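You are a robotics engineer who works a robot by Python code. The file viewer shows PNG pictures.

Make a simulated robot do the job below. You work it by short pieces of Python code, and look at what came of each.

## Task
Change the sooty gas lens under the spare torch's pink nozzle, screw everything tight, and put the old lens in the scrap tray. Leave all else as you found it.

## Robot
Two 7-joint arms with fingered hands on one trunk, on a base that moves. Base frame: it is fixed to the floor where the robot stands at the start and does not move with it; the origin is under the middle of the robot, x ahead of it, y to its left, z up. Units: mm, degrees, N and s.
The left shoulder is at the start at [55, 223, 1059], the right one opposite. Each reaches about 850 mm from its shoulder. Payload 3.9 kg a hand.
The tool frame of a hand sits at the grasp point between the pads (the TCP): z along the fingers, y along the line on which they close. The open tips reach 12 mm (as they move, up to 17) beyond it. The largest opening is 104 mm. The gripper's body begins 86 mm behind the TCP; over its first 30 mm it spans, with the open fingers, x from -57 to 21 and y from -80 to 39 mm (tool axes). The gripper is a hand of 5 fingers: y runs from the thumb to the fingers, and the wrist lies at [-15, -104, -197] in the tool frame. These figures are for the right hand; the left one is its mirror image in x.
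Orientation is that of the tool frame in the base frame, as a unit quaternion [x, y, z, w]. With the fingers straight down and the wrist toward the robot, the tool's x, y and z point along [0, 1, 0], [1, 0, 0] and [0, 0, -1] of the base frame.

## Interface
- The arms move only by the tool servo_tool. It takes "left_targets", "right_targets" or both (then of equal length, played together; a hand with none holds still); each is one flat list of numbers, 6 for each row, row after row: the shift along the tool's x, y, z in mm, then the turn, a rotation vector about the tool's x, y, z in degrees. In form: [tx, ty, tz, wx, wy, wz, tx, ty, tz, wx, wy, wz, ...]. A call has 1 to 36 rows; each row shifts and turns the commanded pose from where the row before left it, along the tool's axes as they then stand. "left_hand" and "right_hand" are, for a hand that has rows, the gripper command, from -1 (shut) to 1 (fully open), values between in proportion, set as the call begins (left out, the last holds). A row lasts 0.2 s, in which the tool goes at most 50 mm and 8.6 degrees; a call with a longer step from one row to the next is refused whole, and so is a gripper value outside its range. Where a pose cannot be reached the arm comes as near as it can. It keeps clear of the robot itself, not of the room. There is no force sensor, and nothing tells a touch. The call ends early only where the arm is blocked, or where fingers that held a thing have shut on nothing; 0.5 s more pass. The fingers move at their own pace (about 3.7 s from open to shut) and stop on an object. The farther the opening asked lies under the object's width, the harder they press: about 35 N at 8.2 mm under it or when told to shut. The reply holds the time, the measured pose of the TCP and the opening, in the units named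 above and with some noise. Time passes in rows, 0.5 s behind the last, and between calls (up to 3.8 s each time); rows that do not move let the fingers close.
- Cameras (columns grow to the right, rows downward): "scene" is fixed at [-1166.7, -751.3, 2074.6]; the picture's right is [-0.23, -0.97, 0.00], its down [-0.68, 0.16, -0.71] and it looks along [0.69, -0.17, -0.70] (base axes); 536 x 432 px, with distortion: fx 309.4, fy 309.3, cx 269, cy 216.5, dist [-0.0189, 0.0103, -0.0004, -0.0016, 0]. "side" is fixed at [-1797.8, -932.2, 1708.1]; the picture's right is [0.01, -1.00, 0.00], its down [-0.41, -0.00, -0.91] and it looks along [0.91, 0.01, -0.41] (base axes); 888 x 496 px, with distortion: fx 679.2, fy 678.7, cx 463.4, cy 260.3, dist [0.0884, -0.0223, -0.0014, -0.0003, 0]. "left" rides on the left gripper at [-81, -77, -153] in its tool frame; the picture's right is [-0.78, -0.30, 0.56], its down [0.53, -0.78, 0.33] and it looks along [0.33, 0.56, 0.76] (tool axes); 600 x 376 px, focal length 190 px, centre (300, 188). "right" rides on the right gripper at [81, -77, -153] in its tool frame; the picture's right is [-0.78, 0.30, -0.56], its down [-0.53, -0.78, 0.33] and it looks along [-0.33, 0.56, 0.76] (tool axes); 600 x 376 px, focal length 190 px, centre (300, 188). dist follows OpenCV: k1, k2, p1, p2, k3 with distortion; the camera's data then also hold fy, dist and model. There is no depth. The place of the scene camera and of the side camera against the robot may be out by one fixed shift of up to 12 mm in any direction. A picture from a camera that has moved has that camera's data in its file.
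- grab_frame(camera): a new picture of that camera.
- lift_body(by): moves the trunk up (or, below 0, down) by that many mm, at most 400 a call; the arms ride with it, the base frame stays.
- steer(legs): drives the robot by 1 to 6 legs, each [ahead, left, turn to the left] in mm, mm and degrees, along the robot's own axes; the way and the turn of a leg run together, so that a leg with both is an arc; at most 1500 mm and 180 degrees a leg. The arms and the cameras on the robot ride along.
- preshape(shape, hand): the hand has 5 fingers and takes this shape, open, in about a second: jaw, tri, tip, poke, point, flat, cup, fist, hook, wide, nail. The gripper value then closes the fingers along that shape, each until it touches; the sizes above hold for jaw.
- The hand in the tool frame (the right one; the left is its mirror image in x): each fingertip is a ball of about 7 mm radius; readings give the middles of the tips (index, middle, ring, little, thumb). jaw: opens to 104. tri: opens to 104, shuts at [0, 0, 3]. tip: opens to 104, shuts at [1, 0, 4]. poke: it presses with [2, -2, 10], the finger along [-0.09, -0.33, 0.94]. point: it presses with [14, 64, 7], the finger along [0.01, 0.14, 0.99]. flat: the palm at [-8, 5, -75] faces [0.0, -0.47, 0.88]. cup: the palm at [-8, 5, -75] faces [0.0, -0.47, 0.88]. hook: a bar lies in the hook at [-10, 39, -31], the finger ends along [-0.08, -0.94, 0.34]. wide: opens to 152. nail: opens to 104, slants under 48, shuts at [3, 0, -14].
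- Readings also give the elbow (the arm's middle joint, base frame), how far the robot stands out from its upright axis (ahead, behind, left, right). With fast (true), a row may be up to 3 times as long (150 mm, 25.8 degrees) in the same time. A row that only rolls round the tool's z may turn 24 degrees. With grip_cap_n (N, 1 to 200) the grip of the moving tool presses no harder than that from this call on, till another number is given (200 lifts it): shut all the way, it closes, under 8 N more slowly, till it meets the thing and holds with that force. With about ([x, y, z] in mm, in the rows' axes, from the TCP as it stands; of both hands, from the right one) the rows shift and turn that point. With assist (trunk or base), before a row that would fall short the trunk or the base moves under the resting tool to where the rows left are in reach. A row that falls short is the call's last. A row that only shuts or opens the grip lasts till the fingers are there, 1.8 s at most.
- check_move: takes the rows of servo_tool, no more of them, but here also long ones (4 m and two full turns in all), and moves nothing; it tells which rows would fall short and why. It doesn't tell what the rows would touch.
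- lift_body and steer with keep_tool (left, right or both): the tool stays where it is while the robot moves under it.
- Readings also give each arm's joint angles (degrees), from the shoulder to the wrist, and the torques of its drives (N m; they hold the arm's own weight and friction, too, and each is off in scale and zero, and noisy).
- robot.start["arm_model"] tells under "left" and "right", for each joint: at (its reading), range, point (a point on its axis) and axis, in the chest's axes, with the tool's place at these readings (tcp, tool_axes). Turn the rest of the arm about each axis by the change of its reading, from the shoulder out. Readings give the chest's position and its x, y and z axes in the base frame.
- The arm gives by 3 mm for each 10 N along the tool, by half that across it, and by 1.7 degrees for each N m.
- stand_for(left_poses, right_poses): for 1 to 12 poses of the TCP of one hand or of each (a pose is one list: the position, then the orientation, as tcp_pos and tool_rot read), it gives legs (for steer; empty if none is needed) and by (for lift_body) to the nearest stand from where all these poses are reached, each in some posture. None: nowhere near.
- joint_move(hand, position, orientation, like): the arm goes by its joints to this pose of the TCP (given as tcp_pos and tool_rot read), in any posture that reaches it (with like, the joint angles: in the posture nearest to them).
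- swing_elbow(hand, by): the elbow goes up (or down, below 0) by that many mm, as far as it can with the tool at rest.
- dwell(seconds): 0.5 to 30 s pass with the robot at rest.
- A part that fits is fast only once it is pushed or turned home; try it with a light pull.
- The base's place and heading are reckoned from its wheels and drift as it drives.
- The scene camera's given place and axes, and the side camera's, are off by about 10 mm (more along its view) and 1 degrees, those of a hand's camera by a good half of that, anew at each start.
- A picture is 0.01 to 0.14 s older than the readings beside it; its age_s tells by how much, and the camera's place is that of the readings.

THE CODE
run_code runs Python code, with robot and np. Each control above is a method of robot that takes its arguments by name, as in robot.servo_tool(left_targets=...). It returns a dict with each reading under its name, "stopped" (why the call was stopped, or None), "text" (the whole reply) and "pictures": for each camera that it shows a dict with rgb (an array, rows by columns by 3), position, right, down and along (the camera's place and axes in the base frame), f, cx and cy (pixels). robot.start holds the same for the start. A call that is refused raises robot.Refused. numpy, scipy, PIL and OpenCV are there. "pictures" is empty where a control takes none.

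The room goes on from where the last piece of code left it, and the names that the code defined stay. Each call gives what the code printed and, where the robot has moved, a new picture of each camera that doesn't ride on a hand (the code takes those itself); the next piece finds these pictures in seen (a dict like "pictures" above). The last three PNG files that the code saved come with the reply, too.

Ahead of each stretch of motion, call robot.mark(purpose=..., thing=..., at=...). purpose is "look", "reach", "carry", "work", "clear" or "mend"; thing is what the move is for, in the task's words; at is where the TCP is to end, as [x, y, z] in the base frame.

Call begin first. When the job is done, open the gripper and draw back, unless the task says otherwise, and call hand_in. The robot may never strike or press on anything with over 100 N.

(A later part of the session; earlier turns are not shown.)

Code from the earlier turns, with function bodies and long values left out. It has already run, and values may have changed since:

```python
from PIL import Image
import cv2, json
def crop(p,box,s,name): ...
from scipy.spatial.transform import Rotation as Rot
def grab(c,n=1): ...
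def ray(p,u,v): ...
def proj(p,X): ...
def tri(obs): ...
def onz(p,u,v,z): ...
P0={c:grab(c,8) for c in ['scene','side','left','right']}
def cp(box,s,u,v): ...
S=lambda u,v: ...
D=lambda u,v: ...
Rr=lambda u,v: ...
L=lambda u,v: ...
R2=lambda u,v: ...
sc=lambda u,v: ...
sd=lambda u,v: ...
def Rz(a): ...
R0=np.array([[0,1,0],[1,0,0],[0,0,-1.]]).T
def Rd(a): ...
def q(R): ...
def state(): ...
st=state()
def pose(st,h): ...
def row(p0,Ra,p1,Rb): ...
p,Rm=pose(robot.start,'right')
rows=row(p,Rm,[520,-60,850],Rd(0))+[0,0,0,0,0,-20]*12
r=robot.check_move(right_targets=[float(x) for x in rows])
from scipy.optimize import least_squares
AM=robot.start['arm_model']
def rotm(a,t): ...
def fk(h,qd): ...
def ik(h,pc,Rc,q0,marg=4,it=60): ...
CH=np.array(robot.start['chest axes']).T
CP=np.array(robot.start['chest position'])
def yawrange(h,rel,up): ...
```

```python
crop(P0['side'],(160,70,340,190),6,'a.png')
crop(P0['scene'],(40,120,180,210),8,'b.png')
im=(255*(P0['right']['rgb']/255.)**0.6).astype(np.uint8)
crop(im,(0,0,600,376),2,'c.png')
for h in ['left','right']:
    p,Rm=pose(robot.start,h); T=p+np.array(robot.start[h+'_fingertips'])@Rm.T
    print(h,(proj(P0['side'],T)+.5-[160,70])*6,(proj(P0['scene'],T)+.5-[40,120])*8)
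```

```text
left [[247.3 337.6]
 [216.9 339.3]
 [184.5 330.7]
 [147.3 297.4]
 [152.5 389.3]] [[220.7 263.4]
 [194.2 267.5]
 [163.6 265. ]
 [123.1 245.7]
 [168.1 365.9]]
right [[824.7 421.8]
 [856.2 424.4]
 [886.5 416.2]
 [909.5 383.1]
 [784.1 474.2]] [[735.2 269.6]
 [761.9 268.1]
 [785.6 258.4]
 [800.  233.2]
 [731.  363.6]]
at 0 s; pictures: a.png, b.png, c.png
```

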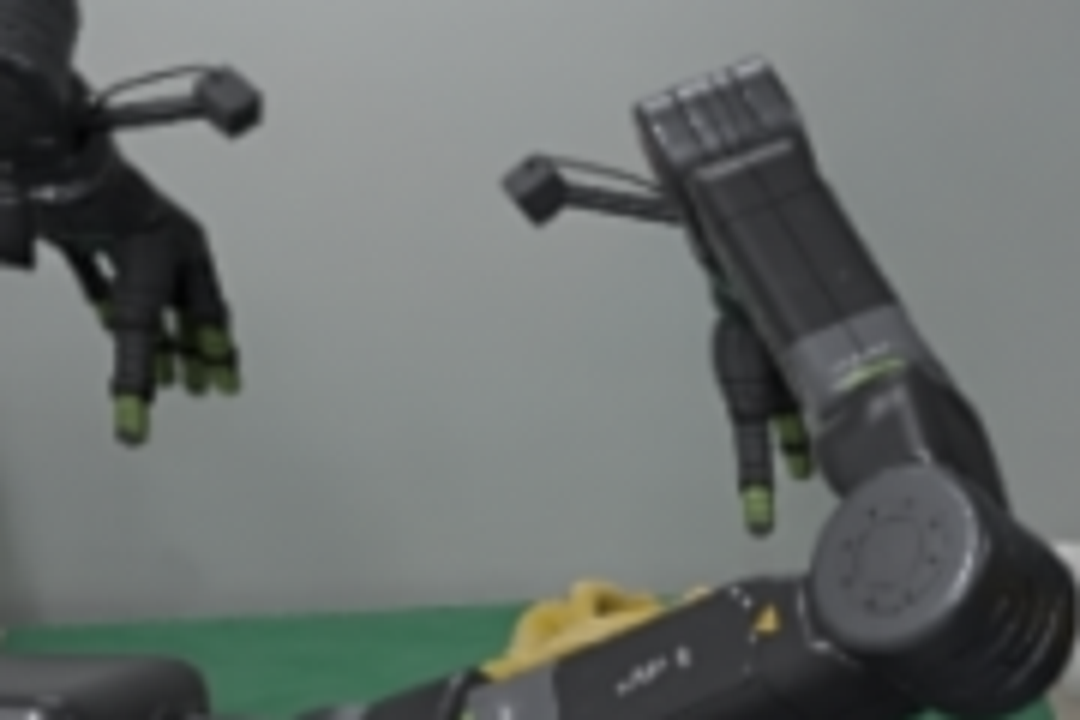

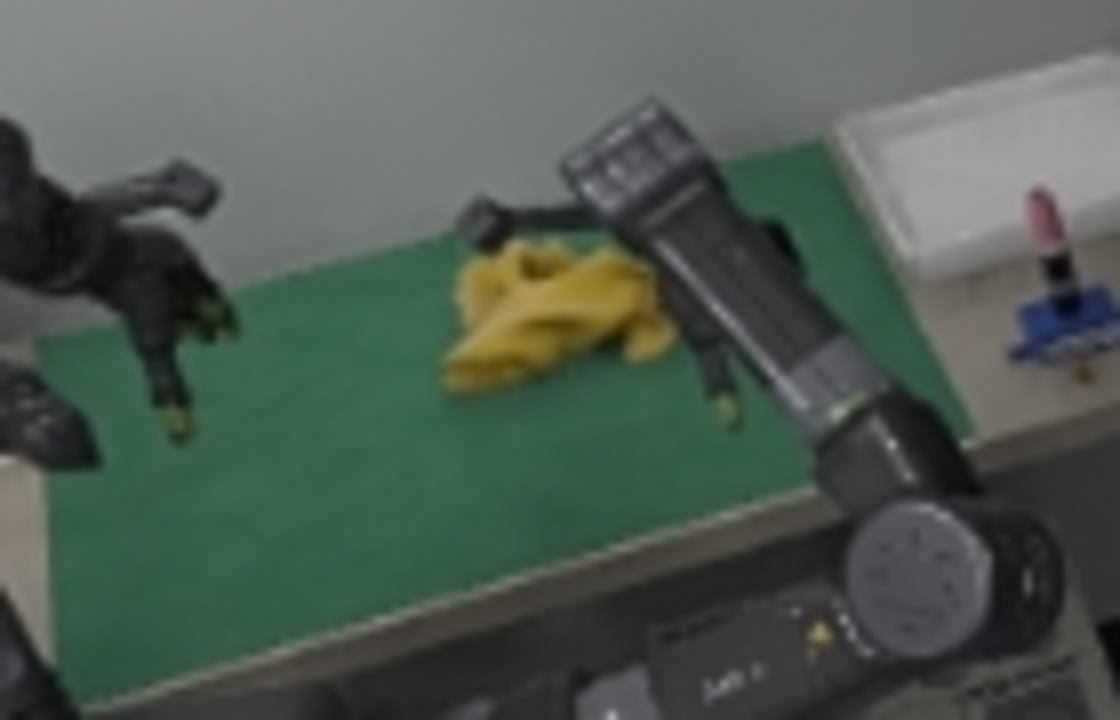

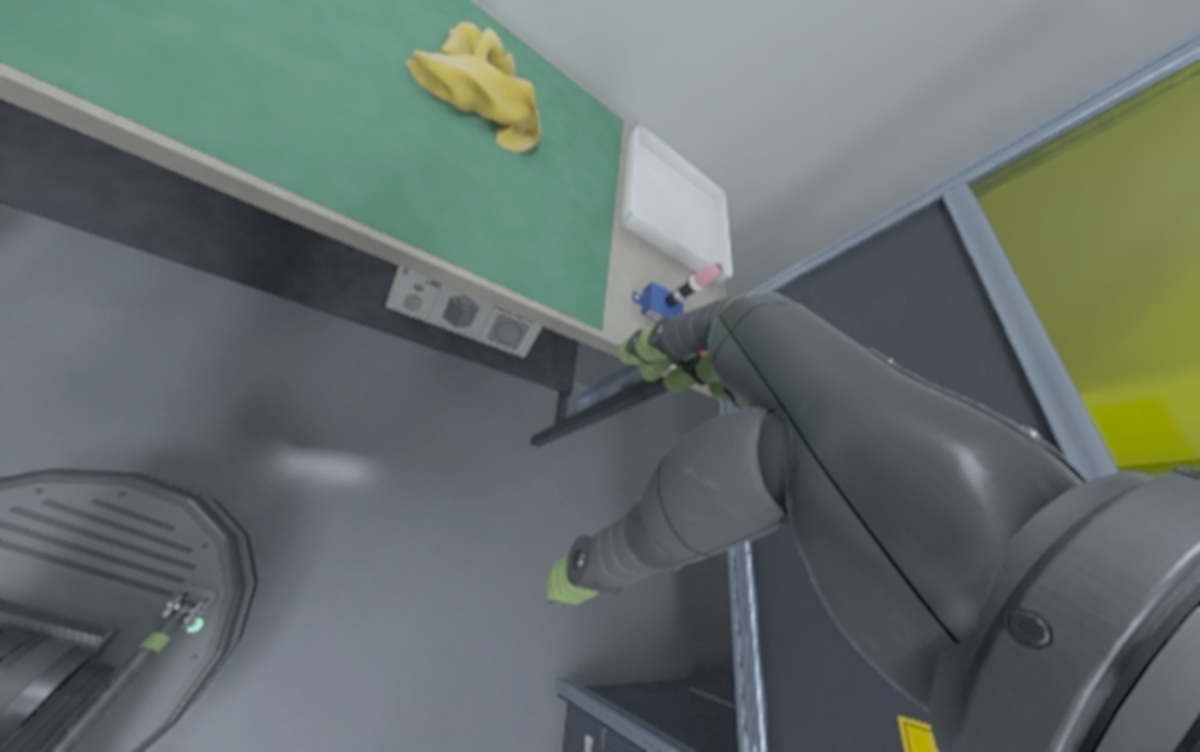

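```python
def corr(p,x):
    o=dict(p); Rc=Rot.from_rotvec(x[3:6],degrees=True).as_matrix()
    o['position']=p['position']+x[:3]
    for k in ['right','down','along']: o[k]=Rc@p[k]
    return o
A_=lambda u,v:('side',*cp((160,70),6,u,v)); B_=lambda u,v:('scene',*cp((40,120),8,u,v))
nm=lambda c,o:(c,o[1],o[2])
tips={}
for h in ['left','right']:
    p,Rm=pose(robot.start,h); tips[h]=p+np.array(robot.start[h+'_fingertips'])@Rm.T
known=[(tips['left'][4],[A_(132,430),B_(179,432)]),(tips['right'][4],[A_(760,521),B_(730,420)]),(tips['left'][0],[A_(228,381)]),(tips['right'][0],[A_(800,467)])]
feats={'ntop':[nm('scene',S(476,345)),nm('side',D(530,250)),nm('right',Rr(692,230))],
'nbot':[nm('scene',S(497,420)),nm('side',D(534,338)),nm('right',Rr(600,305))],
'stem':[nm('scene',S(522,520)),nm('side',D(541,478)),nm('right',Rr(450,405))],
'lens':[nm('scene',S(545,620)),nm('side',D(534,567)),nm('left',L(996,38))],
'mat':[nm('scene',S(383,715)),nm('side',D(325,620)),nm('right',Rr(110,555)),nm('left',L(949,123))],
'ear':[nm('scene',S(447,592)),nm('side',D(435,540)),nm('right',Rr(286,385)),nm('left',L(912,65))],
'matfar':[B_(826,140),nm('right',R2(623,121)),nm('left',L(667,69))],
'foot':[('scene',214,239),('side',412,380),nm('right',R2(533,441))],
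'cab':[('scene',272,240),('side',508,326),nm('right',R2(560,682))]}
cams=['scene','side','left','right']; sig={'scene':[8]*3+[.7]*3,'side':[8]*3+[.7]*3,'left':[3.5]*3+[.4]*3,'right':[3.5]*3+[.4]*3}
X0=np.array([tri([(P0[c],u,v) for c,u,v in o])[0] for o in feats.values()])
def res(x):
    C={c:corr(P0[c],x[6*i:6*i+6]) for i,c in enumerate(cams)}; X=x[24:].reshape(-1,3); r=[x[:24]/np.concatenate([sig[c] for c in cams])]
    for Xk,o in known+list(zip(X,feats.values())):
        for c,u,v in o: r.append((proj(C[c],Xk)[0]-[u,v])/0.6)
    r.append([X[7][2]/3,(X[4][2]-X[6][2])/1])
    return np.concatenate(r)
s=least_squares(res,np.r_[np.zeros(24),X0.ravel()],loss='soft_l1')
print(s.cost,s.x[:24].reshape(4,6)); print(dict(zip(feats,s.x[24:].reshape(-1,3))))
C0={c:corr(P0[c],s.x[6*i:6*i+6]) for i,c in enumerate(cams)}; FIX={c:s.x[6*i:6*i+6] for i,c in enumerate(cams)}
sc=lambda u,v:(C0['scene'],u,v); sd=lambda u,v:(C0['side'],u,v); rr=lambda u,v:(C0['right'],u/2-.5,v/2-.5); ll=lambda u,v:(C0['left'],u/2-.5,v/2-.5)
zt=s.x[24:].reshape(-1,3)[4][2]
e1=onz(*rr(0,64),zt);e2=onz(*ll(1090,0),zt); ang=np.degrees(np.arctan2(e2[0]-e1[0],e1[1]-e2[1])); print(e1,e2,ang)
T=lambda X:Rz(-ang)@X
print('edge',T(e1),'torch',T(s.x[24:27]),'foot',T(s.x[24:].reshape(-1,3)[7]),'cab',T(s.x[24:].reshape(-1,3)[8]))
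print('rail',T(tri([sc(195,94),sd(428,90)])[0]),T(tri([sc(292,190),sd(531,172)])[0]),'sign',tri([sc(243,156),sd(476,164),rr(898,716)]),T(tri([sc(243,156),sd(476,164),rr(898,716)])[0]),'handle',T(tri([sc(285,220),sd(512,235)])[0]))
print('scrap',onz(C0['side'],*D(835,490)[1:],zt+15),onz(C0['scene'],*S(770,490)[1:],zt+15))
for z in (100,200): print('base',[onz(*rr(u,v),z)[:2] for u,v in [(0,478),(140,472),(250,540),(240,640),(150,745)]],[onz(*ll(u,v),z)[:2] for u,v in [(775,690),(800,595),(870,566),(1000,605)]])
```

```text
142.23977637901973 [[  2.8  -1.9   5.1   0.6  -0.8  -0.6]
 [-17.   -0.1  -2.1  -0.3  -0.8  -0.3]
 [  0.2   1.9  -1.    0.3   0.2   0.5]
 [ -1.3   1.7  -3.2  -0.6   0.6   0.3]]
{'ntop': array([ 790.7, -540.8, 1005.3]), 'nbot': array([ 786.4, -542. ,  963.9]), 'stem': array([ 787.1, -541.6,  892.5]), 'lens': array([ 715.8, -546.2,  868.8]), 'mat': array([ 658.5, -454.7,  860.3]), 'ear': array([ 769.8, -490.2,  864.7]), 'matfar': array([1210.9, -304.7,  860.2]), 'foot': array([ 780.9, -700.3,    0.7]), 'cab': array([  240.1, -1084.8,   490.1])}
[489.8 140.1 860.3] [ 686.7 -616.6  860.3] 14.587036944532414
edge [509.3  12.2 860.3] torch [ 629.  -722.5 1005.3] foot [ 579.4 -874.4    0.7] cab [  -40.9 -1110.3   490.1]
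rail [ 739.5 -991.6 1248.1] [ -446.4 -1014.1  1240.2] sign (array([ 326.6, -954.9, 1087.3]), [30.4, 36.6, 66.5]) [   75.6 -1006.3  1087.3] handle [-452.9 -973.7 1080.9]
scrap [ 822.2 -684.3  875.3] [ 810.6 -679.9  875.3]
base [array([164.4, 226.1]), array([249.5,  79.2]), array([ 205. , -165.8]), array([  39.5, -270.6]), array([-131.5, -249.7])] [array([ 69.7, 283. ]), array([238.4, 114.4]), array([247.4, -72.3]), array([ 109.3, -249.8])]
base [array([172.5, 183.6]), array([250.5,  48.9]), array([ 209.8, -175.8]), array([  57.9, -272. ]), array([ -98.9, -252.7])] [array([ 87.5, 250.1]), array([242.6,  95.1]), array([250.9, -76.6]), array([ 123.9, -239.8])]
at 0 s; pictures: none, as the robot has not moved
```

```python
feats.pop('cab'); X0=X0[:8]
s=least_squares(res,np.r_[np.zeros(24),X0.ravel()],loss='soft_l1')
print(s.cost,s.x[:24].reshape(4,6)); F=dict(zip(feats,s.x[24:].reshape(-1,3)));print(F); print(s.fun[24:])
C0={c:corr(P0[c],s.x[6*i:6*i+6]) for i,c in enumerate(cams)}; FIX={c:s.x[6*i:6*i+6] for i,c in enumerate(cams)}
zt=F['mat'][2]
e1=onz(*rr(0,64),zt);e2=onz(*ll(1090,0),zt); ang=np.degrees(np.arctan2(e2[0]-e1[0],e1[1]-e2[1])); print(e1,e2,ang)
print('edge',T(e1),'torch',T(F['nbot']),'foot',T(F['foot']))
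print('rail',T(tri([sc(195,94),sd(428,90)])[0]),T(tri([sc(292,190),sd(531,172)])[0]),'sign',tri([sc(243,156),sd(476,164)]),T(tri([sc(243,156),sd(476,164)])[0]),'handle',T(tri([sc(285,220),sd(512,235)])[0]))
print('scrap',onz(C0['side'],*D(835,490)[1:],zt+15),onz(C0['scene'],*S(770,490)[1:],zt+15))
print('shelf edge',[T(onz(*rr(u,v),z)) for z in (200,250) for u,v in [(0,203),(550,385)]], T(tri([sd(267,332),sc(134,152)])[0]))
```

```text
8.83936207220242 [[-2.  -2.8  5.7  0.7 -0.8 -0.7]
 [-4.8 -3.   1.  -0.5 -0.8 -0.1]
 [ 0.1  2.1 -0.9  0.4  0.1  0.4]
 [-1.1  0.9 -6.6 -0.1  0.2 -0.1]]
{'ntop': array([ 784.6, -539.5, 1007.4]), 'nbot': array([ 781. , -540.7,  966.1]), 'stem': array([ 783.1, -540.2,  894.6]), 'lens': array([ 713.5, -544.9,  870.8]), 'mat': array([ 656.8, -453.5,  862.1]), 'ear': array([ 767.2, -489.2,  866.7]), 'matfar': array([1211. , -306.5,  862.1]), 'foot': array([ 786.7, -698.7,    0.5])}
[-0.4  0.3 -1.   0.1  0.3 -0.1  0.5 -0.2 -0.5 -0.1  0.7  0.5  0.2  0.5 -0.3  0.4  0.5 -0.3  0.  -0.6  0.1 -0.3 -0.4  0.2  0.4  0.2  0.1 -0.4 -0.4  0.   0.2
  0.  -0.  -0.1  0.   0.1  0.5 -0.1  0.1 -0.3 -0.4 -0.   0.   0.   0.  -0.3  0.3 -0.4 -0.4  0.3 -0.1  0.  -0.3 -0.   0.2  0.2 -0.1  0.1 -0.4  0.3 -0.1  0.4
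  1.3 -0.2  0.2  0. ]
[495.1 140.9 862.1] [ 684.2 -614.8  862.1] 14.051391671683
edge [514.5  16.4 862.1] torch [ 626.4 -714.2  966.1] foot [ 593.5 -868.8    0.5]
rail [ 740.6 -980.9 1250.9] [ -450.5 -1010.9  1249.4] sign (array([ 306.1, -962.8, 1132.1]), [0.4, 0.4]) [   63.2 -1008.3  1132.1] handle [-457.5 -971.2 1092.4]
scrap [ 822.4 -681.6  877.1] [ 806.4 -679.9  877.1]
shelf edge [array([704.1, 394.9, 200. ]), array([ 735.2, -806.9,  200. ]), array([680.5, 361.4, 250. ]), array([ 710.2, -785.8,  250. ])] [-990.5 -432.  1538.7]
at 0 s; pictures: none, as the robot has not moved
```

```python
robot.mark(purpose='reach',thing='pink nozzle',at=[612,-500,1190])
r=robot.steer(legs=[[377,-197,-29]]); print(r['text'])
if not r['stopped']:
    r=robot.lift_body(by=150,keep_tool='both'); print(r['text'])
ST=r
V=[]   # hand-camera views
def view(h,n=4):
    p=grab(h,n); p['hand']=h; p['tcp'],p['R']=pose(ST,h); V.append(p); return len(V)-1
i=view('left'); j=view('right')
crop(V[i],(0,0,600,376),2,'a.png');crop(V[j],(0,0,600,376),2,'b.png')
```

```text
time_s: 3.1
left_tcp_pos: [616.9, -502.7, 1189.7]
left_tool_rot: [0.861, 0.509, 0.001, -0.002]
left_gripper_width: 103.5
left_shape: jaw
left_fingertips: [[-5.9, 57.9, 2.2], [11.2, 59.6, 3.8], [27.7, 59.6, -0.6], [43.5, 57.6, -18.7], [0.7, -58.5, 2.7]]
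left_joint angles: [136.0, 6.6, -64.8, 93.0, 91.6, -115.2, 86.7]
left_joint torques: [11.99, 2.79, 5.92, -2.95, -0.72, 0.07, 0.17]
left_elbow: [709.0, -221.2, 1263.7]
right_tcp_pos: [438.2, -773.4, 1155.4]
right_tool_rot: [0.861, 0.509, 0.001, -0.002]
right_gripper_width: 103.7
right_shape: jaw
right_fingertips: [[5.7, 58.3, 3.0], [-11.3, 57.9, 4.1], [-27.8, 59.2, -0.3], [-42.5, 57.0, -19.1], [-0.7, -58.6, 1.1]]
right_joint angles: [32.1, 113.6, 23.2, 113.1, 114.2, -88.1, 30.4]
right_joint torques: [3.14, 10.49, 5.03, -3.54, -0.38, 0.71, 0.12]
right_elbow: [84.6, -749.4, 1193.0]
trunk travel left (down, up): [-182.0, 209.0]
robot x, y, heading: [317.8, -284.0, -28.8]
stands out: [443.0, 422.0, 305.0, 601.0]
chest position: [330.8, -294.7, 1065.1]
chest axes: [[0.8656, -0.4756, -0.1566], [0.4819, 0.8762, 0.0024], [0.1361, -0.0776, 0.9877]]
time_s: 9.1
left_tcp_pos: [616.9, -502.2, 1189.5]
left_tool_rot: [0.861, 0.509, 0.0, -0.001]
left_gripper_width: 103.5
left_shape: jaw
left_fingertips: [[-5.9, 57.9, 2.2], [11.2, 59.6, 3.8], [27.7, 59.6, -0.6], [43.5, 57.6, -18.7], [0.7, -58.5, 2.7]]
left_joint angles: [113.7, 11.2, -78.9, 110.6, 79.8, -102.4, 97.0]
left_joint torques: [13.81, 0.75, 7.25, -2.65, -0.7, -0.15, 0.2]
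left_elbow: [720.9, -200.4, 1345.8]
right_tcp_pos: [436.4, -772.8, 1155.4]
right_tool_rot: [0.861, 0.509, 0.0, -0.001]
right_gripper_width: 103.7
right_shape: jaw
right_fingertips: [[5.7, 58.3, 3.0], [-11.3, 57.9, 4.1], [-27.8, 59.2, -0.3], [-42.5, 57.0, -19.1], [-0.7, -58.6, 1.1]]
right_joint angles: [27.5, 75.5, 13.5, 129.9, 80.8, -101.3, 36.0]
right_joint torques: [6.61, 10.42, 4.74, -0.32, -0.43, 0.55, 0.12]
right_elbow: [116.2, -792.4, 1156.7]
trunk travel left (down, up): [-332.0, 59.0]
robot x, y, heading: [317.8, -284.1, -28.8]
stands out: [443.0, 347.0, 327.0, 619.0]
chest position: [295.1, -275.6, 1218.3]
chest axes: [[0.8762, -0.4818, -0.0144], [0.4819, 0.8762, 0.002], [0.0117, -0.0087, 0.9999]]
at 9 s; pictures: scene, side, a.png, b.png
```

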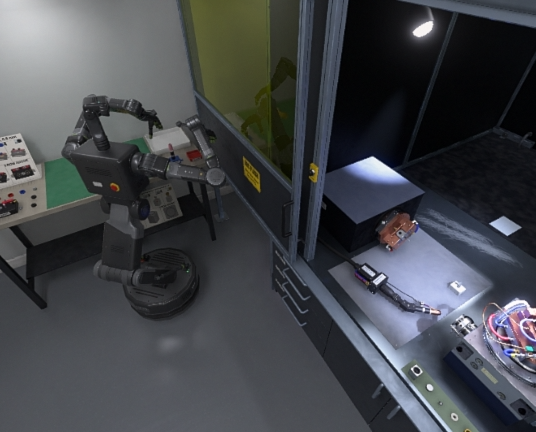

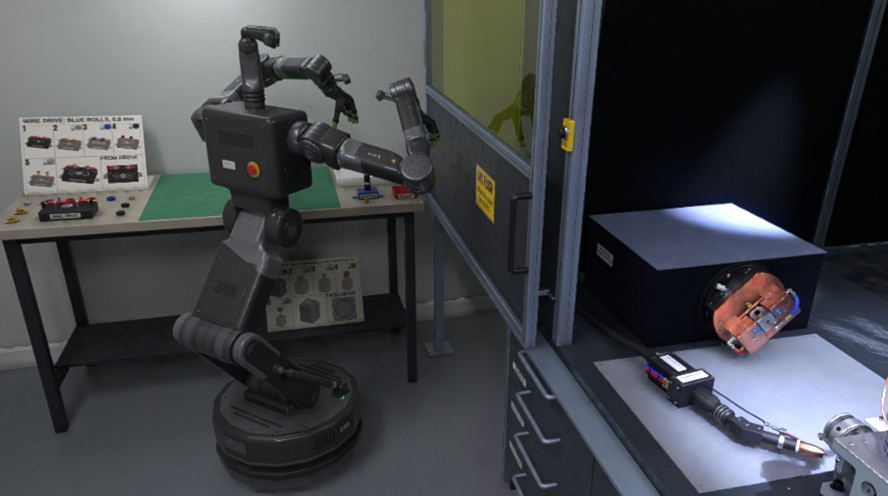

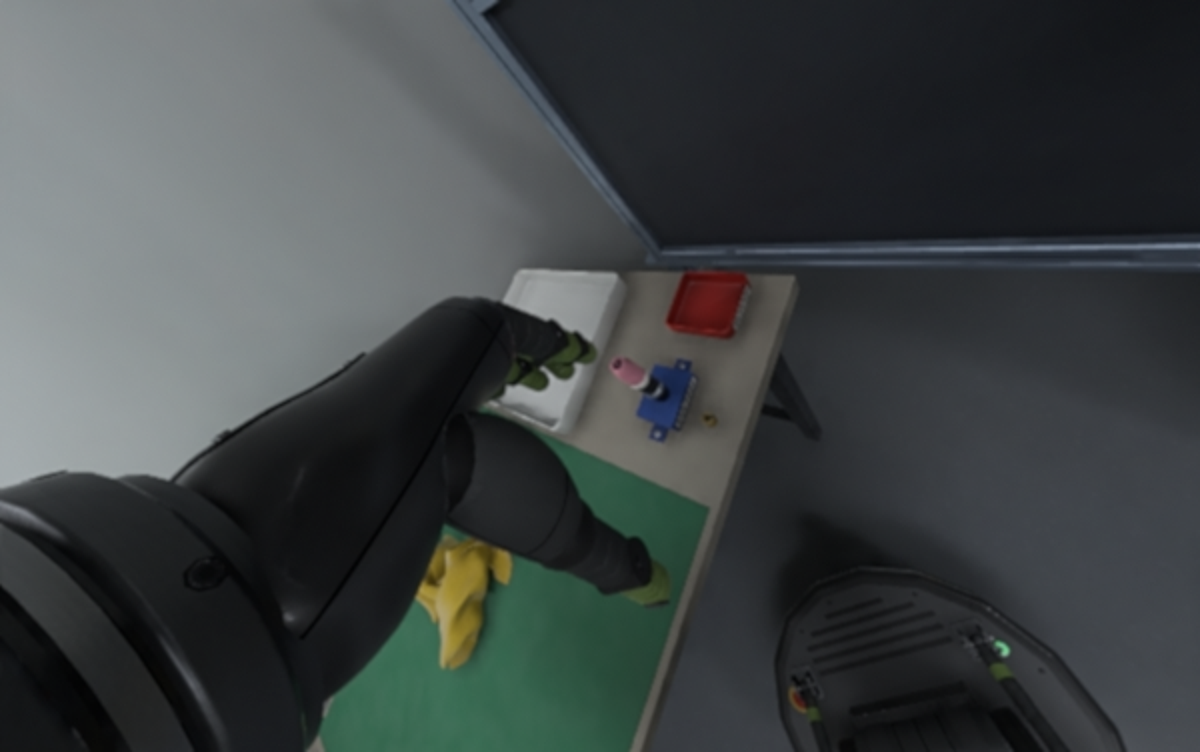

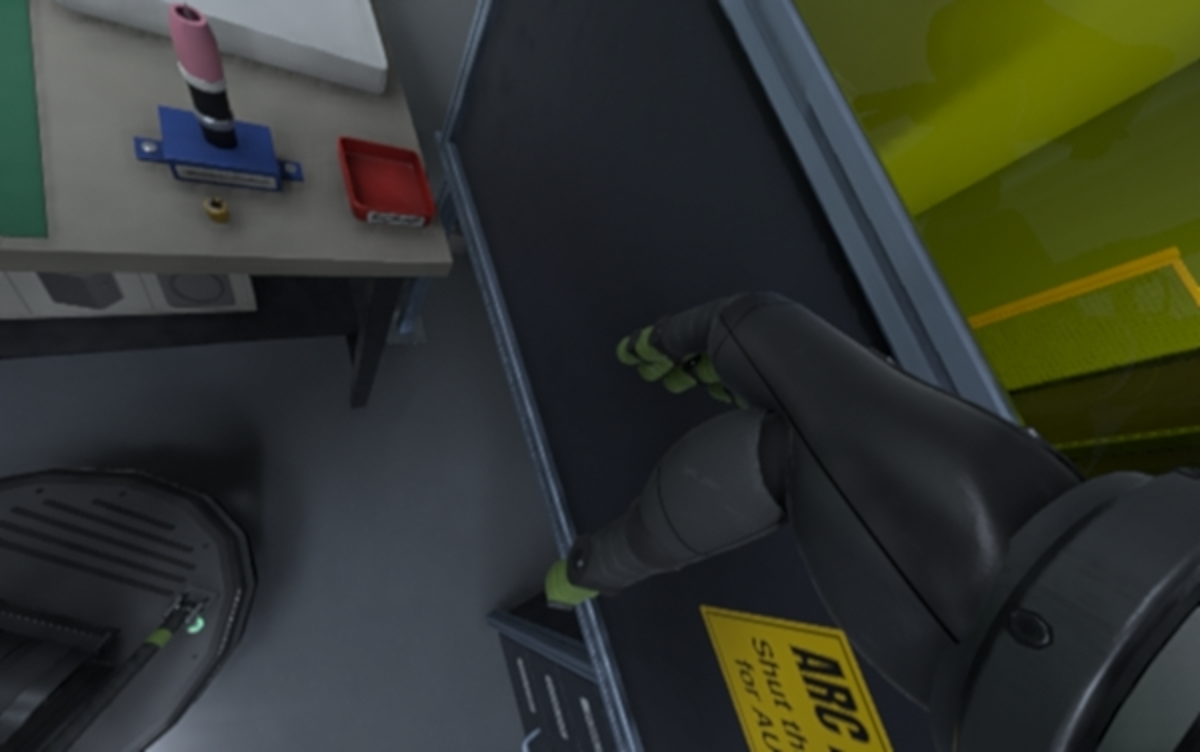

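```python
def zoom(i,box,s,name,g=0.75,pts=None):
    p=V[i] if isinstance(i,int) else i
    im=(255*(p['rgb']/255.)**g).astype(np.uint8)
    im=Image.fromarray(im).crop(box); im=np.array(im.resize((int(im.width*s),int(im.height*s)),Image.BICUBIC))
    if pts is not None:
        for u,v in pts:
            cv2.circle(im,(int(round((u+.5-box[0])*s)),int(round((v+.5-box[1])*s))),1,(0,255,255),-1)
    if name: Image.fromarray(im).save(name)
    return im
zoom(0,(290,125,410,265),8,'a.png'); zoom(1,(10,0,240,140),6,'b.png')
H=-28.8
p,Rm=pose(ST,'left')
for a0 in (-150,-120):
    rows=row(p,Rm,[782,-540,1080],Rd(H+a0))+[0,0,90,0,0,0]+[0,0,0,0,0,-20]*13
    r=robot.check_move(left_targets=[float(x) for x in rows]); print(r['text'])
for h,i in (('left',0),('right',1)):
    v=V[i]; print(h,v['R'].T@(v['position']-v['tcp']), [np.round(v['R'].T@v[k],4).tolist() for k in ['right','down','along']])
for k in range(3):
    pp=robot.grab_frame(camera='left')['pictures']['left']; print(pp['position'],pp['along'].tolist())
```

```text
left hand would fall short: row 1, 2 (row 1: joint 6 at its end (1 is at the shoulder); short by 7.0 mm and 5.0 degrees; another posture of the arm reaches the last pose; with assist the robot looks for a place from which the rows are in reach)
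left fingertips at the last pose, as now bent (base frame): [[797.0, -482.0, 988.0], [781.0, -478.0, 987.0], [764.0, -475.0, 991.0], [749.0, -475.0, 1010.0], [774.0, -596.0, 989.0]]
left hand would fall short: row 14, 15 (row 14: joint 2, 6 at its end (1 is at the shoulder); short by 2.0 mm and 7.0 degrees; no clear posture reaches the last pose from here; it does with the base 100.0 mm ahead and 0.0 to the left; it does with the tool turned by [-28.0, -11.0, 0.0] degrees about the base axes; with assist the robot looks for a place from which the rows are in reach)
left fingertips at the last pose, as now bent (base frame): [[767.0, -482.0, 988.0], [751.0, -487.0, 987.0], [735.0, -492.0, 991.0], [722.0, -501.0, 1010.0], [804.0, -593.0, 989.0]]
left [ -80.4  -76.3 -153.1] [[-0.7755, -0.2953, 0.5581], [0.5352, -0.7764, 0.333], [0.3349, 0.5569, 0.7601]]
right [  81.8  -77.1 -151.2] [[-0.7772, 0.2949, -0.5559], [-0.5339, -0.7765, 0.3346], [-0.333, 0.5569, 0.7609]]
[ 511.5 -536.1 1342.6] [0.6486, 0.0263, -0.7607]
[ 511.5 -536.1 1342.6] [0.6486, 0.0263, -0.7607]
[ 511.5 -536.1 1342.6] [0.6486, 0.0263, -0.7607]
at 9 s; pictures: scene, side, a.png, b.png
```

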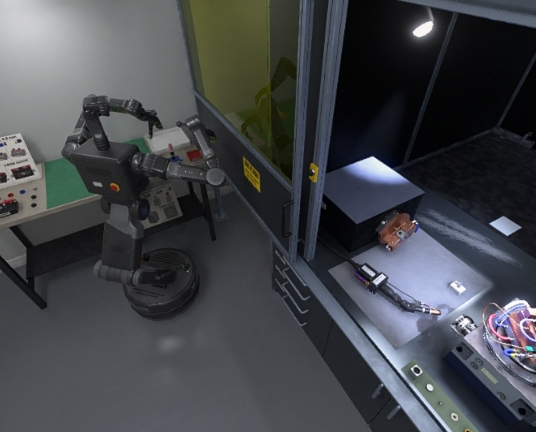

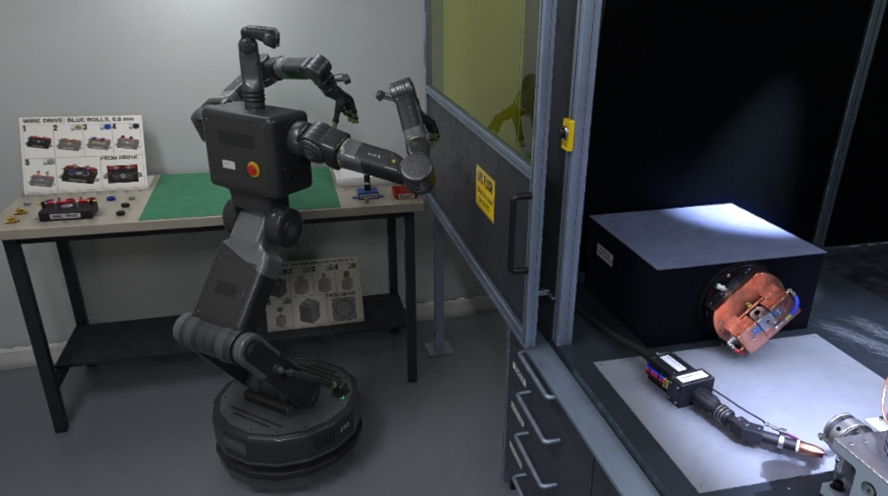

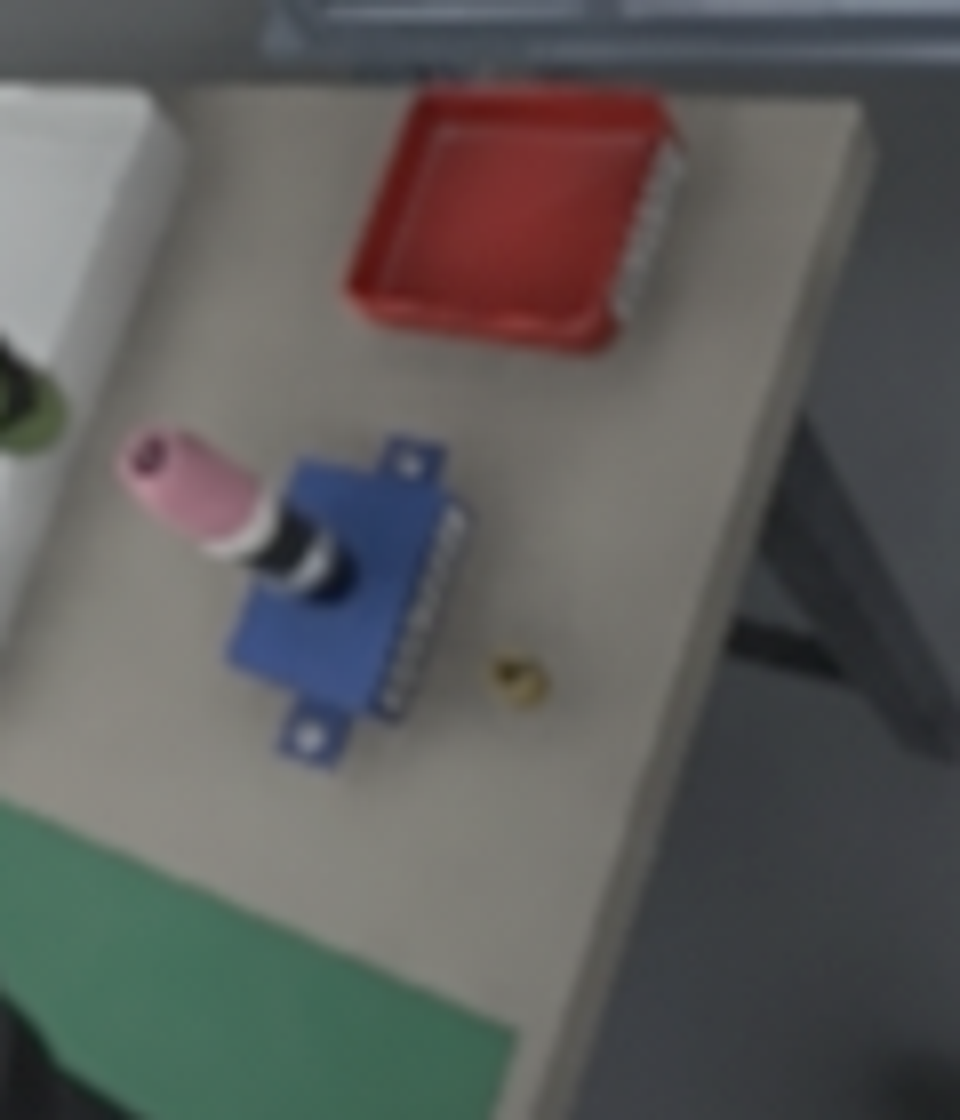

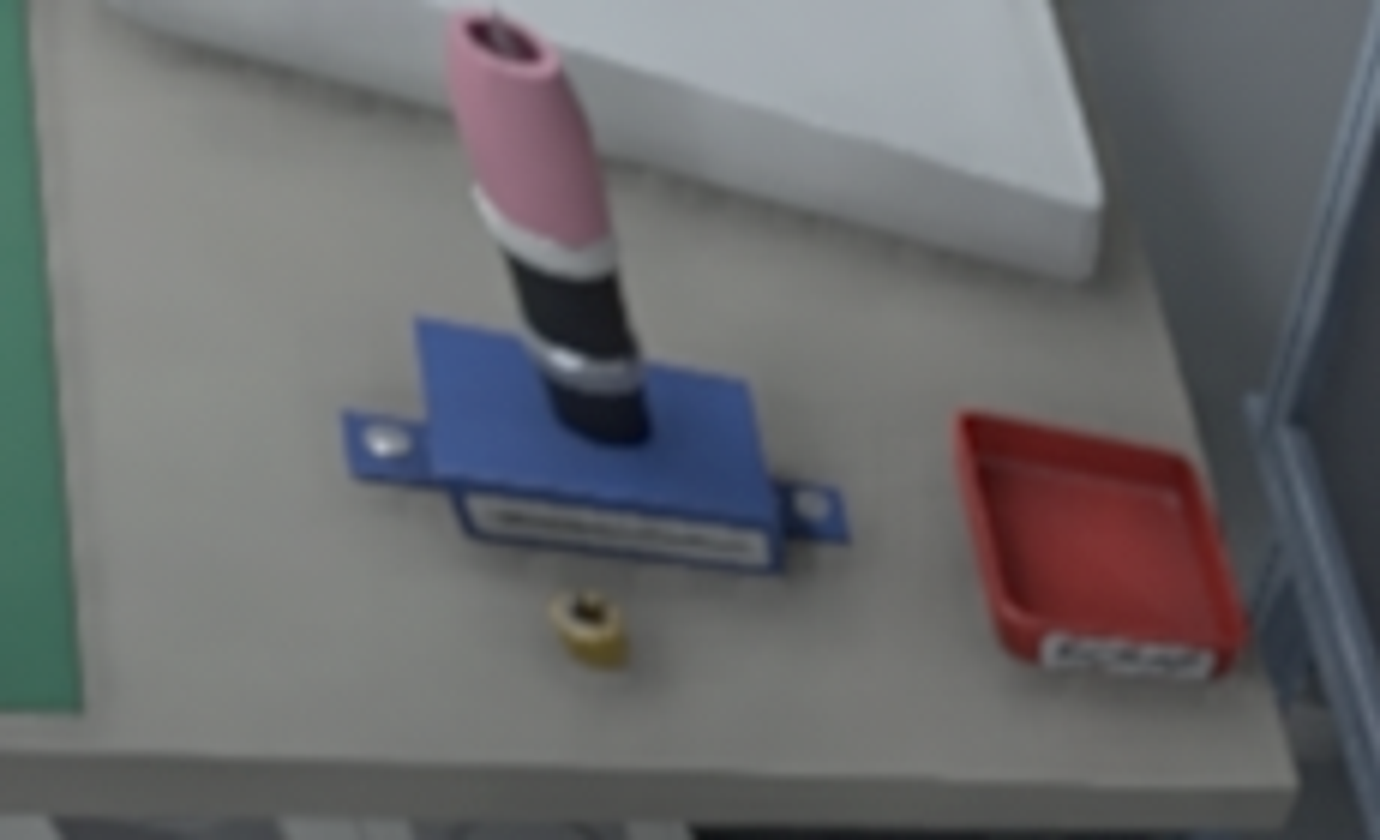

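```python
OBS={}
def add(i,box,s,**kw):
    for k,(u,v) in kw.items(): OBS[(i,k)]=cp(box,s,u,v)
add(0,(290,125),8,scrL=(310,737),scrR=(411,463),bBL=(228,657),bBR=(300,458),bFR=(449,494),bFL=(364,712),mat=(519,1034),tab=(862,102),ntop=(150,456),lens=(510,671))
add(1,(10,0),6,scrL=(386,441),scrR=(812,503),bBL=(416,318),bBR=(749,380),bFR=(779,522),bFL=(434,476),mat=(83,712),tab=(1298,783),ntop=(503,42),lens=(587,610))
for k in ['scrL','scrR','bBL','bBR','bFR','bFL','mat','tab','ntop','lens']:
    print(k,tri([(V[i],*OBS[(i,k)]) for i in (0,1)]))
```

```text
scrL (array([ 761.1, -499.2,  889. ]), [0.9, 0.9])
scrR (array([ 783.7, -596.3,  892.8]), [1.6, 1.6])
bBL (array([ 788.9, -506.5,  913.4]), [0.0, 0.0])
bBR (array([ 810.5, -577.6,  911.2]), [1.4, 1.4])
bFR (array([ 756.5, -591.4,  908.7]), [2.1, 2.1])
bFL (array([ 740.4, -516.7,  905.2]), [0.4, 0.4])
mat (array([ 656. , -462.9,  878.5]), [1.3, 1.3])
tab (array([ 718.6, -761.2,  891.5]), [1.9, 1.9])
ntop (array([ 775.8, -547.2, 1021.6]), [0.5, 0.5])
lens (array([ 709.3, -552.5,  901.5]), [1.2, 1.2])
at 9 s; pictures: none, as the robot has not moved
```

```python
CMD={h:[pose(ST,h)[0],Rd(H)] for h in ('left','right')}
YAW={'left':0.,'right':0.}
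LOG=[]
def gv(w): return float(np.clip(w/52.-1,-1,1))
def yawof(R): 
    return (np.degrees(np.arctan2(R[1,1],R[0,1]))-H+180)%360-180
def report(r,hs):
    for h in hs:
        p,R=pose(r,h); e=Rot.from_matrix(R@CMD[h][1].T).as_rotvec(degrees=True)
        print(h,'t',r['time_s'],'stop',r['stopped'],'tcp',p,'err',p-CMD[h][0],'roterr',np.round(e,2).tolist(),'yaw %.1f'%yawof(R),'w',r[h+'_gripper_width'])
        print('   q',r[h+'_joint angles'],'tau',r[h+'_joint torques'],'elbow',r[h+'_elbow'],'chest z',r['chest position'][2])
        print('   tips',r[h+'_fingertips'])
def send(paths,widths={},quiet=False,**kw):
    global ST
    args={}
    for h,path in paths.items():
        p,R=CMD[h]; rows=[]
        for p1,R1 in path:
            rows+=row(p,R,p1,R1); p,R=np.array(p1,float),R1
        args[h+'_targets']=[round(float(x),5) for x in rows]
        if h in widths and widths[h] is not None: args[h+'_hand']=gv(widths[h])
    r=robot.servo_tool(**args,**kw); ST=r
    for h,path in paths.items(): CMD[h]=[np.array(path[-1][0],float),path[-1][1]]
    LOG.append(({h:(CMD[h][0].copy(),CMD[h][1].copy()) for h in CMD},{k:v for k,v in r.items() if k!='pictures'}))
    extra=[k for k in r if k not in robot.start]
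    if extra or r['stopped']: print('!!',r['stopped'],{k:r[k] for k in extra})
    if not quiet: report(r,paths.keys())
    return r
def ease(n):
    v=np.minimum(np.minimum(np.arange(n)+.6,np.arange(n)[::-1]+.6),2.); return np.cumsum(v)/v.sum()
def line(h,p1,yaw1=None,v=35,w=18,n=None):
    p0=CMD[h][0]; y0=YAW[h]; y1=y0 if yaw1 is None else yaw1; p1=np.array(p1,float)
    if n is None:
        n=1
        while np.diff(np.r_[0,ease(n)]).max()*max(np.linalg.norm(p1-p0)/v,abs(y1-y0)/w)>1: n+=1
    return [(p0+(p1-p0)*s,Rd(H+y0+(y1-y0)*s)) for s in ease(n)]
def go(h,p1,yaw1=None,width=None,v=35,w=18,n=None,**kw):
    r=send({h:line(h,p1,yaw1,v,w,n)},{h:width},**kw)
    if yaw1 is not None: YAW[h]=yaw1
    return r
def check(h,poses):
    p,R=CMD[h]; rows=[]
    for p1,y in poses:
        R1=Rd(H+y) if np.isscalar(y) else y; rows+=row(p,R,p1,R1); p,R=np.array(p1,float),R1
    print(robot.check_move(**{h+'_targets':[float(x) for x in rows]})['text'])
robot.mark(purpose='reach',thing='pink nozzle',at=[778,-545,1075])
ST=robot.preshape(shape='tri',hand='left'); report(ST,['left'])
go('left',[735,-534,1115],-60,width=50); i=view('left')
go('left',[778,-545,1075],-120); j=view('left')
zoom(i,(0,0,600,376),2,'a.png');zoom(j,(0,0,600,376),2,'b.png');
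```

```text
left t 10.0 stop None tcp [ 617.6 -502.2 1188.9] err [ 0.7  0.  -0.6] roterr [0.1, 0.06, -0.02] yaw -0.0 w 102.0
   q [113.8, 11.2, -78.9, 110.6, 79.8, -102.4, 97.0] tau [13.44, 0.15, 6.78, -2.45, -0.8, -0.02, 0.12] elbow [720.9, -200.4, 1345.8] chest z 1218.3
   tips [[-7.7, 58.0, 2.5], [9.3, 59.0, 4.2], [24.8, -7.9, -49.1], [37.5, -10.0, -56.3], [0.7, -58.5, 2.7]]
Traceback (most recent call last):
  File "code13", line 49, in <module>
    go('left',[735,-534,1115],-60,width=50); i=view('left')
    ~~^^^^^^^^^^^^^^^^^^^^^^^^^^^^^^^^^^^^^
  File "code13", line 39, in go
    r=send({h:line(h,p1,yaw1,v,w,n)},{h:width},**kw)
  File "code13", line 23, in send
    r=robot.servo_tool(**args,**kw); ST=r
Refused: row 2 steps farther than a row can; nothing moved
at 10 s; pictures: scene, side
```

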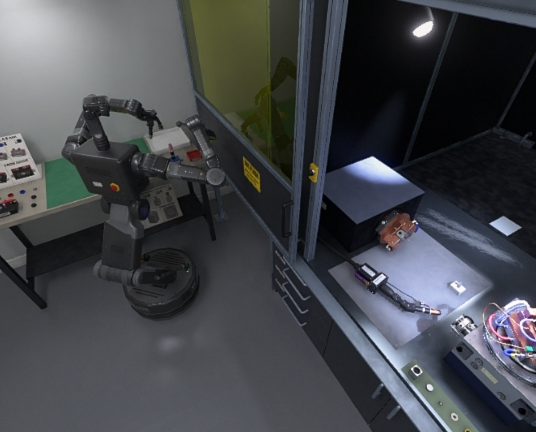

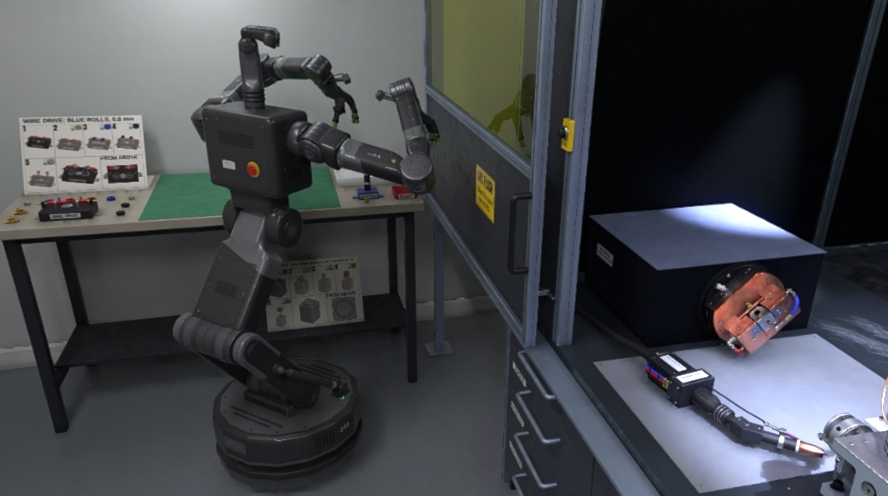

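```python
def go(h,p1,yaw1=None,width=None,v=35,w=8.5,n=None,**kw):
    r=send({h:line(h,p1,yaw1,v,w,n)},{h:width},**kw)
    if yaw1 is not None: YAW[h]=yaw1
    return r
go('left',[735,-534,1115],-60,width=50); i=view('left')
go('left',[778,-545,1075],-120); j=view('left')
zoom(i,(0,0,600,376),2,'a.png');zoom(j,(0,0,600,376),2,'b.png');
```

```text
!! None {"left joints allow a turn about the tool's z of": [90.0, -170.0]}
left t 13.0 stop None tcp [ 737.  -532.  1115.4] err [2.  2.  0.4] roterr [0.34, 0.12, 0.18] yaw -59.8 w 49.4
   q [94.5, 25.8, -77.5, 92.8, 89.0, -67.4, 8.4] tau [16.37, -1.12, 7.94, -0.67, -0.02, 0.63, 0.17] elbow [762.1, -132.4, 1239.1] chest z 1216.1
   tips [[-9.2, 31.3, 5.0], [8.0, 32.7, 4.7], [25.4, -6.6, -55.8], [36.9, -7.5, -62.1], [1.1, -33.2, 3.1]]
!! None {"left joints allow a turn about the tool's z of": [20.0, -220.0]}
left t 15.4 stop None tcp [ 780.1 -542.7 1076.1] err [2.1 2.3 1.1] roterr [0.16, 0.04, -0.02] yaw -120.0 w 49.4
   q [88.9, 6.4, -69.9, 44.7, 111.3, -96.2, -77.5] tau [18.85, -0.64, 5.8, 1.2, 0.7, 0.25, 0.19] elbow [737.4, -240.0, 1213.2] chest z 1218.9
   tips [[-9.2, 31.3, 5.0], [8.0, 32.7, 4.7], [25.4, -6.6, -55.8], [36.9, -7.5, -62.1], [1.1, -33.2, 3.1]]
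at 15 s; pictures: scene, side, a.png, b.png
```

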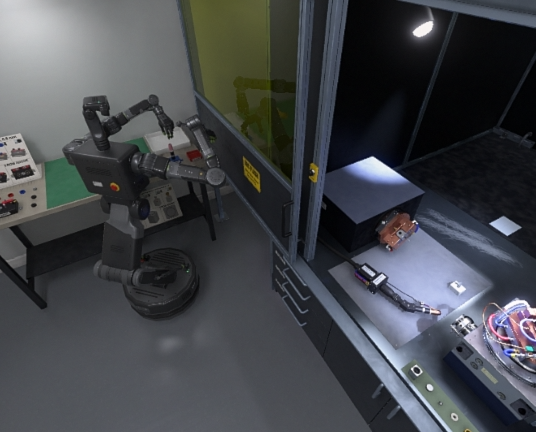

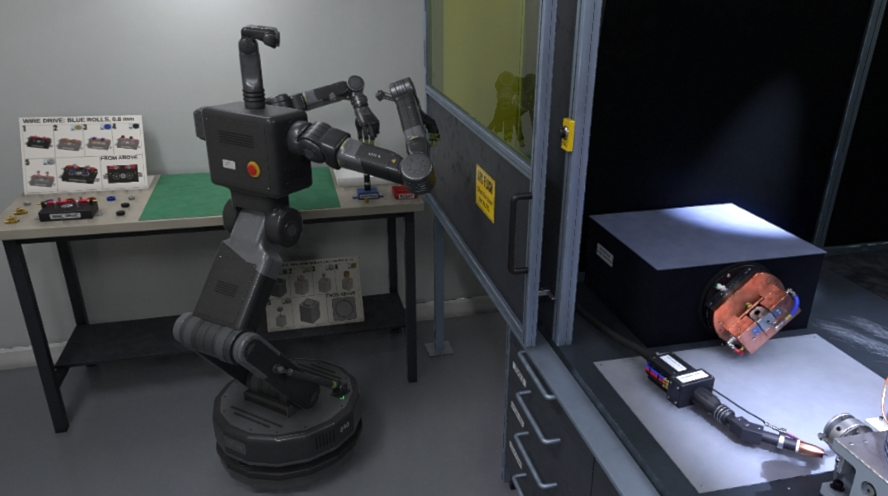

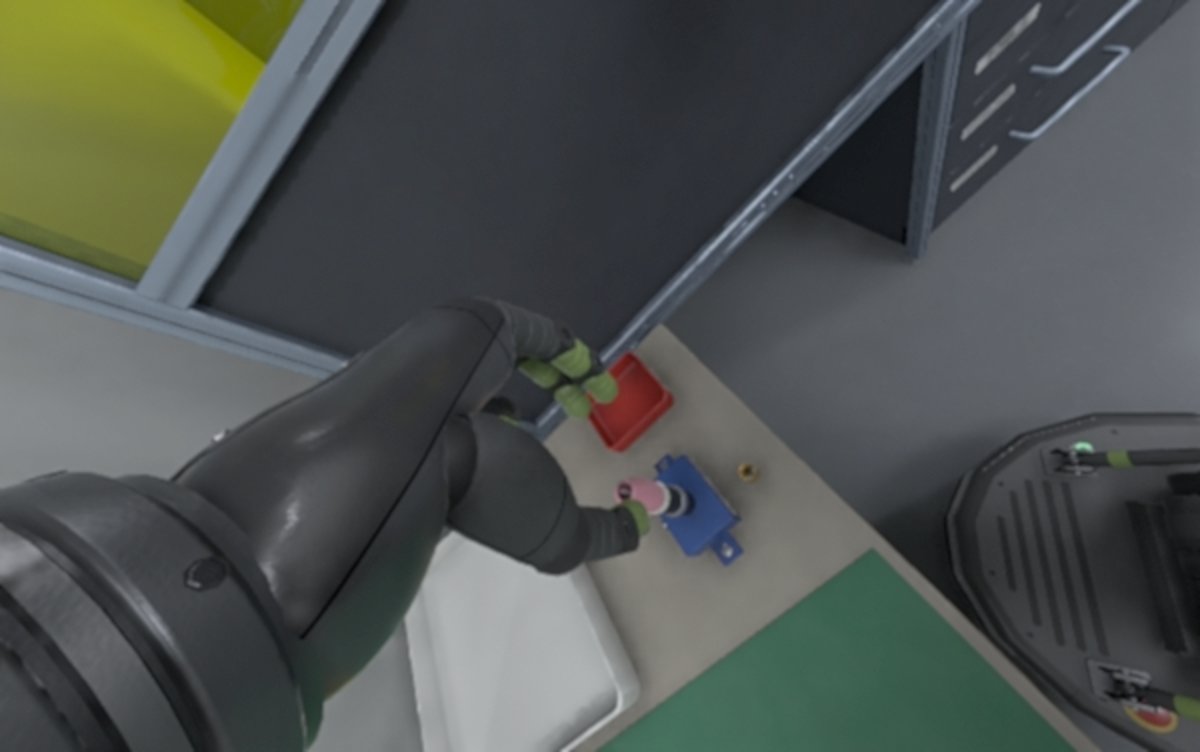

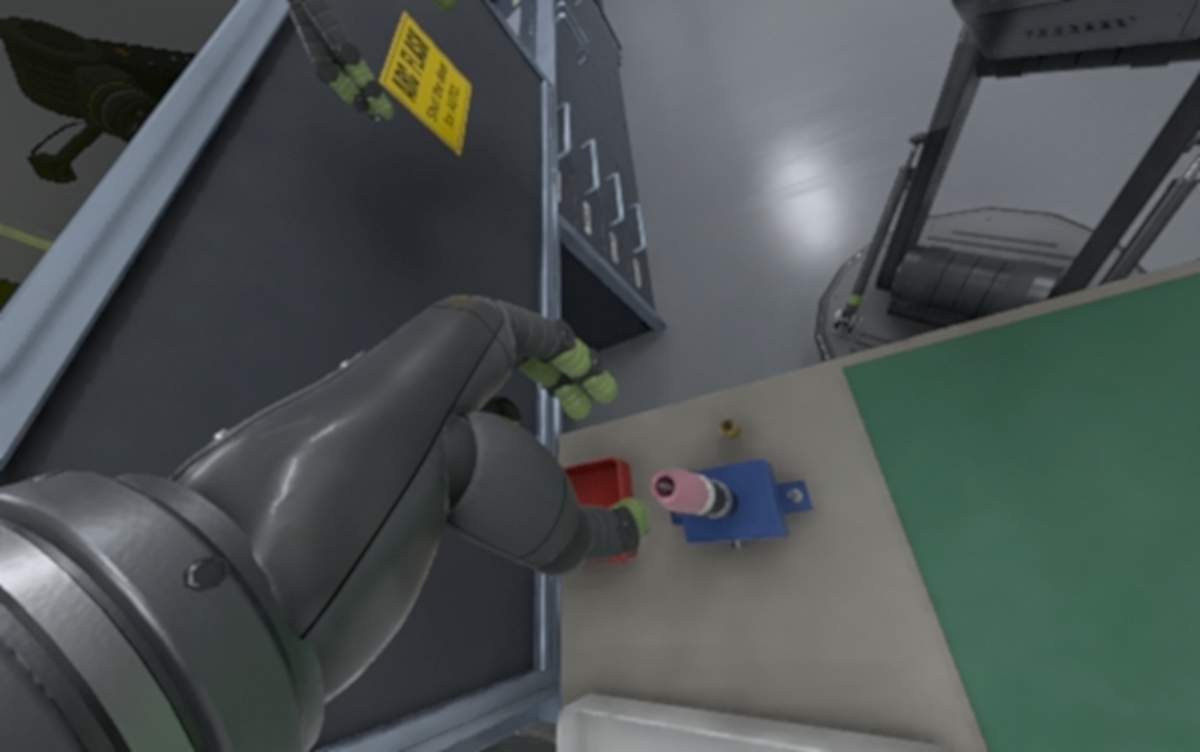

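```python
k=view('right')
zoom(2,(290,150,450,300),7,'a.png');zoom(3,(310,170,430,290),9,'b.png'); zoom(k,(10,0,240,140),6,'c.png')
print(ST['robot x, y, heading'])
for i in (0,2,3):
    v=V[i]; print(v['R'].T@(v['position']-v['tcp']), [np.round(v['R'].T@v[k],4).tolist() for k in ['right','down','along']])
print(V[1]['position'],V[4]['position'],V[1]['tcp'],V[4]['tcp'],V[1]['along'].tolist(),V[4]['along'].tolist())
```

```text
[317.8, -284.1, -28.8]
[ -80.4  -76.3 -153.1] [[-0.7755, -0.2953, 0.5581], [0.5352, -0.7764, 0.333], [0.3349, 0.5569, 0.7601]]
[ -81.5  -77.3 -153.6] [[-0.7759, -0.2967, 0.5568], [0.5358, -0.776, 0.3329], [0.3333, 0.5566, 0.761]]
[ -81.8  -76.4 -153.7] [[-0.7754, -0.2961, 0.5577], [0.5357, -0.776, 0.3329], [0.3342, 0.5569, 0.7604]]
[ 408.4 -664.2 1306.8] [ 410.5 -664.6 1308.5] [ 436.4 -772.8 1155.4] [ 437.4 -771.9 1155.8] [0.3266, -0.5589, -0.7622] [0.3262, -0.5599, -0.7617]
at 15 s; pictures: a.png, b.png, c.png
```

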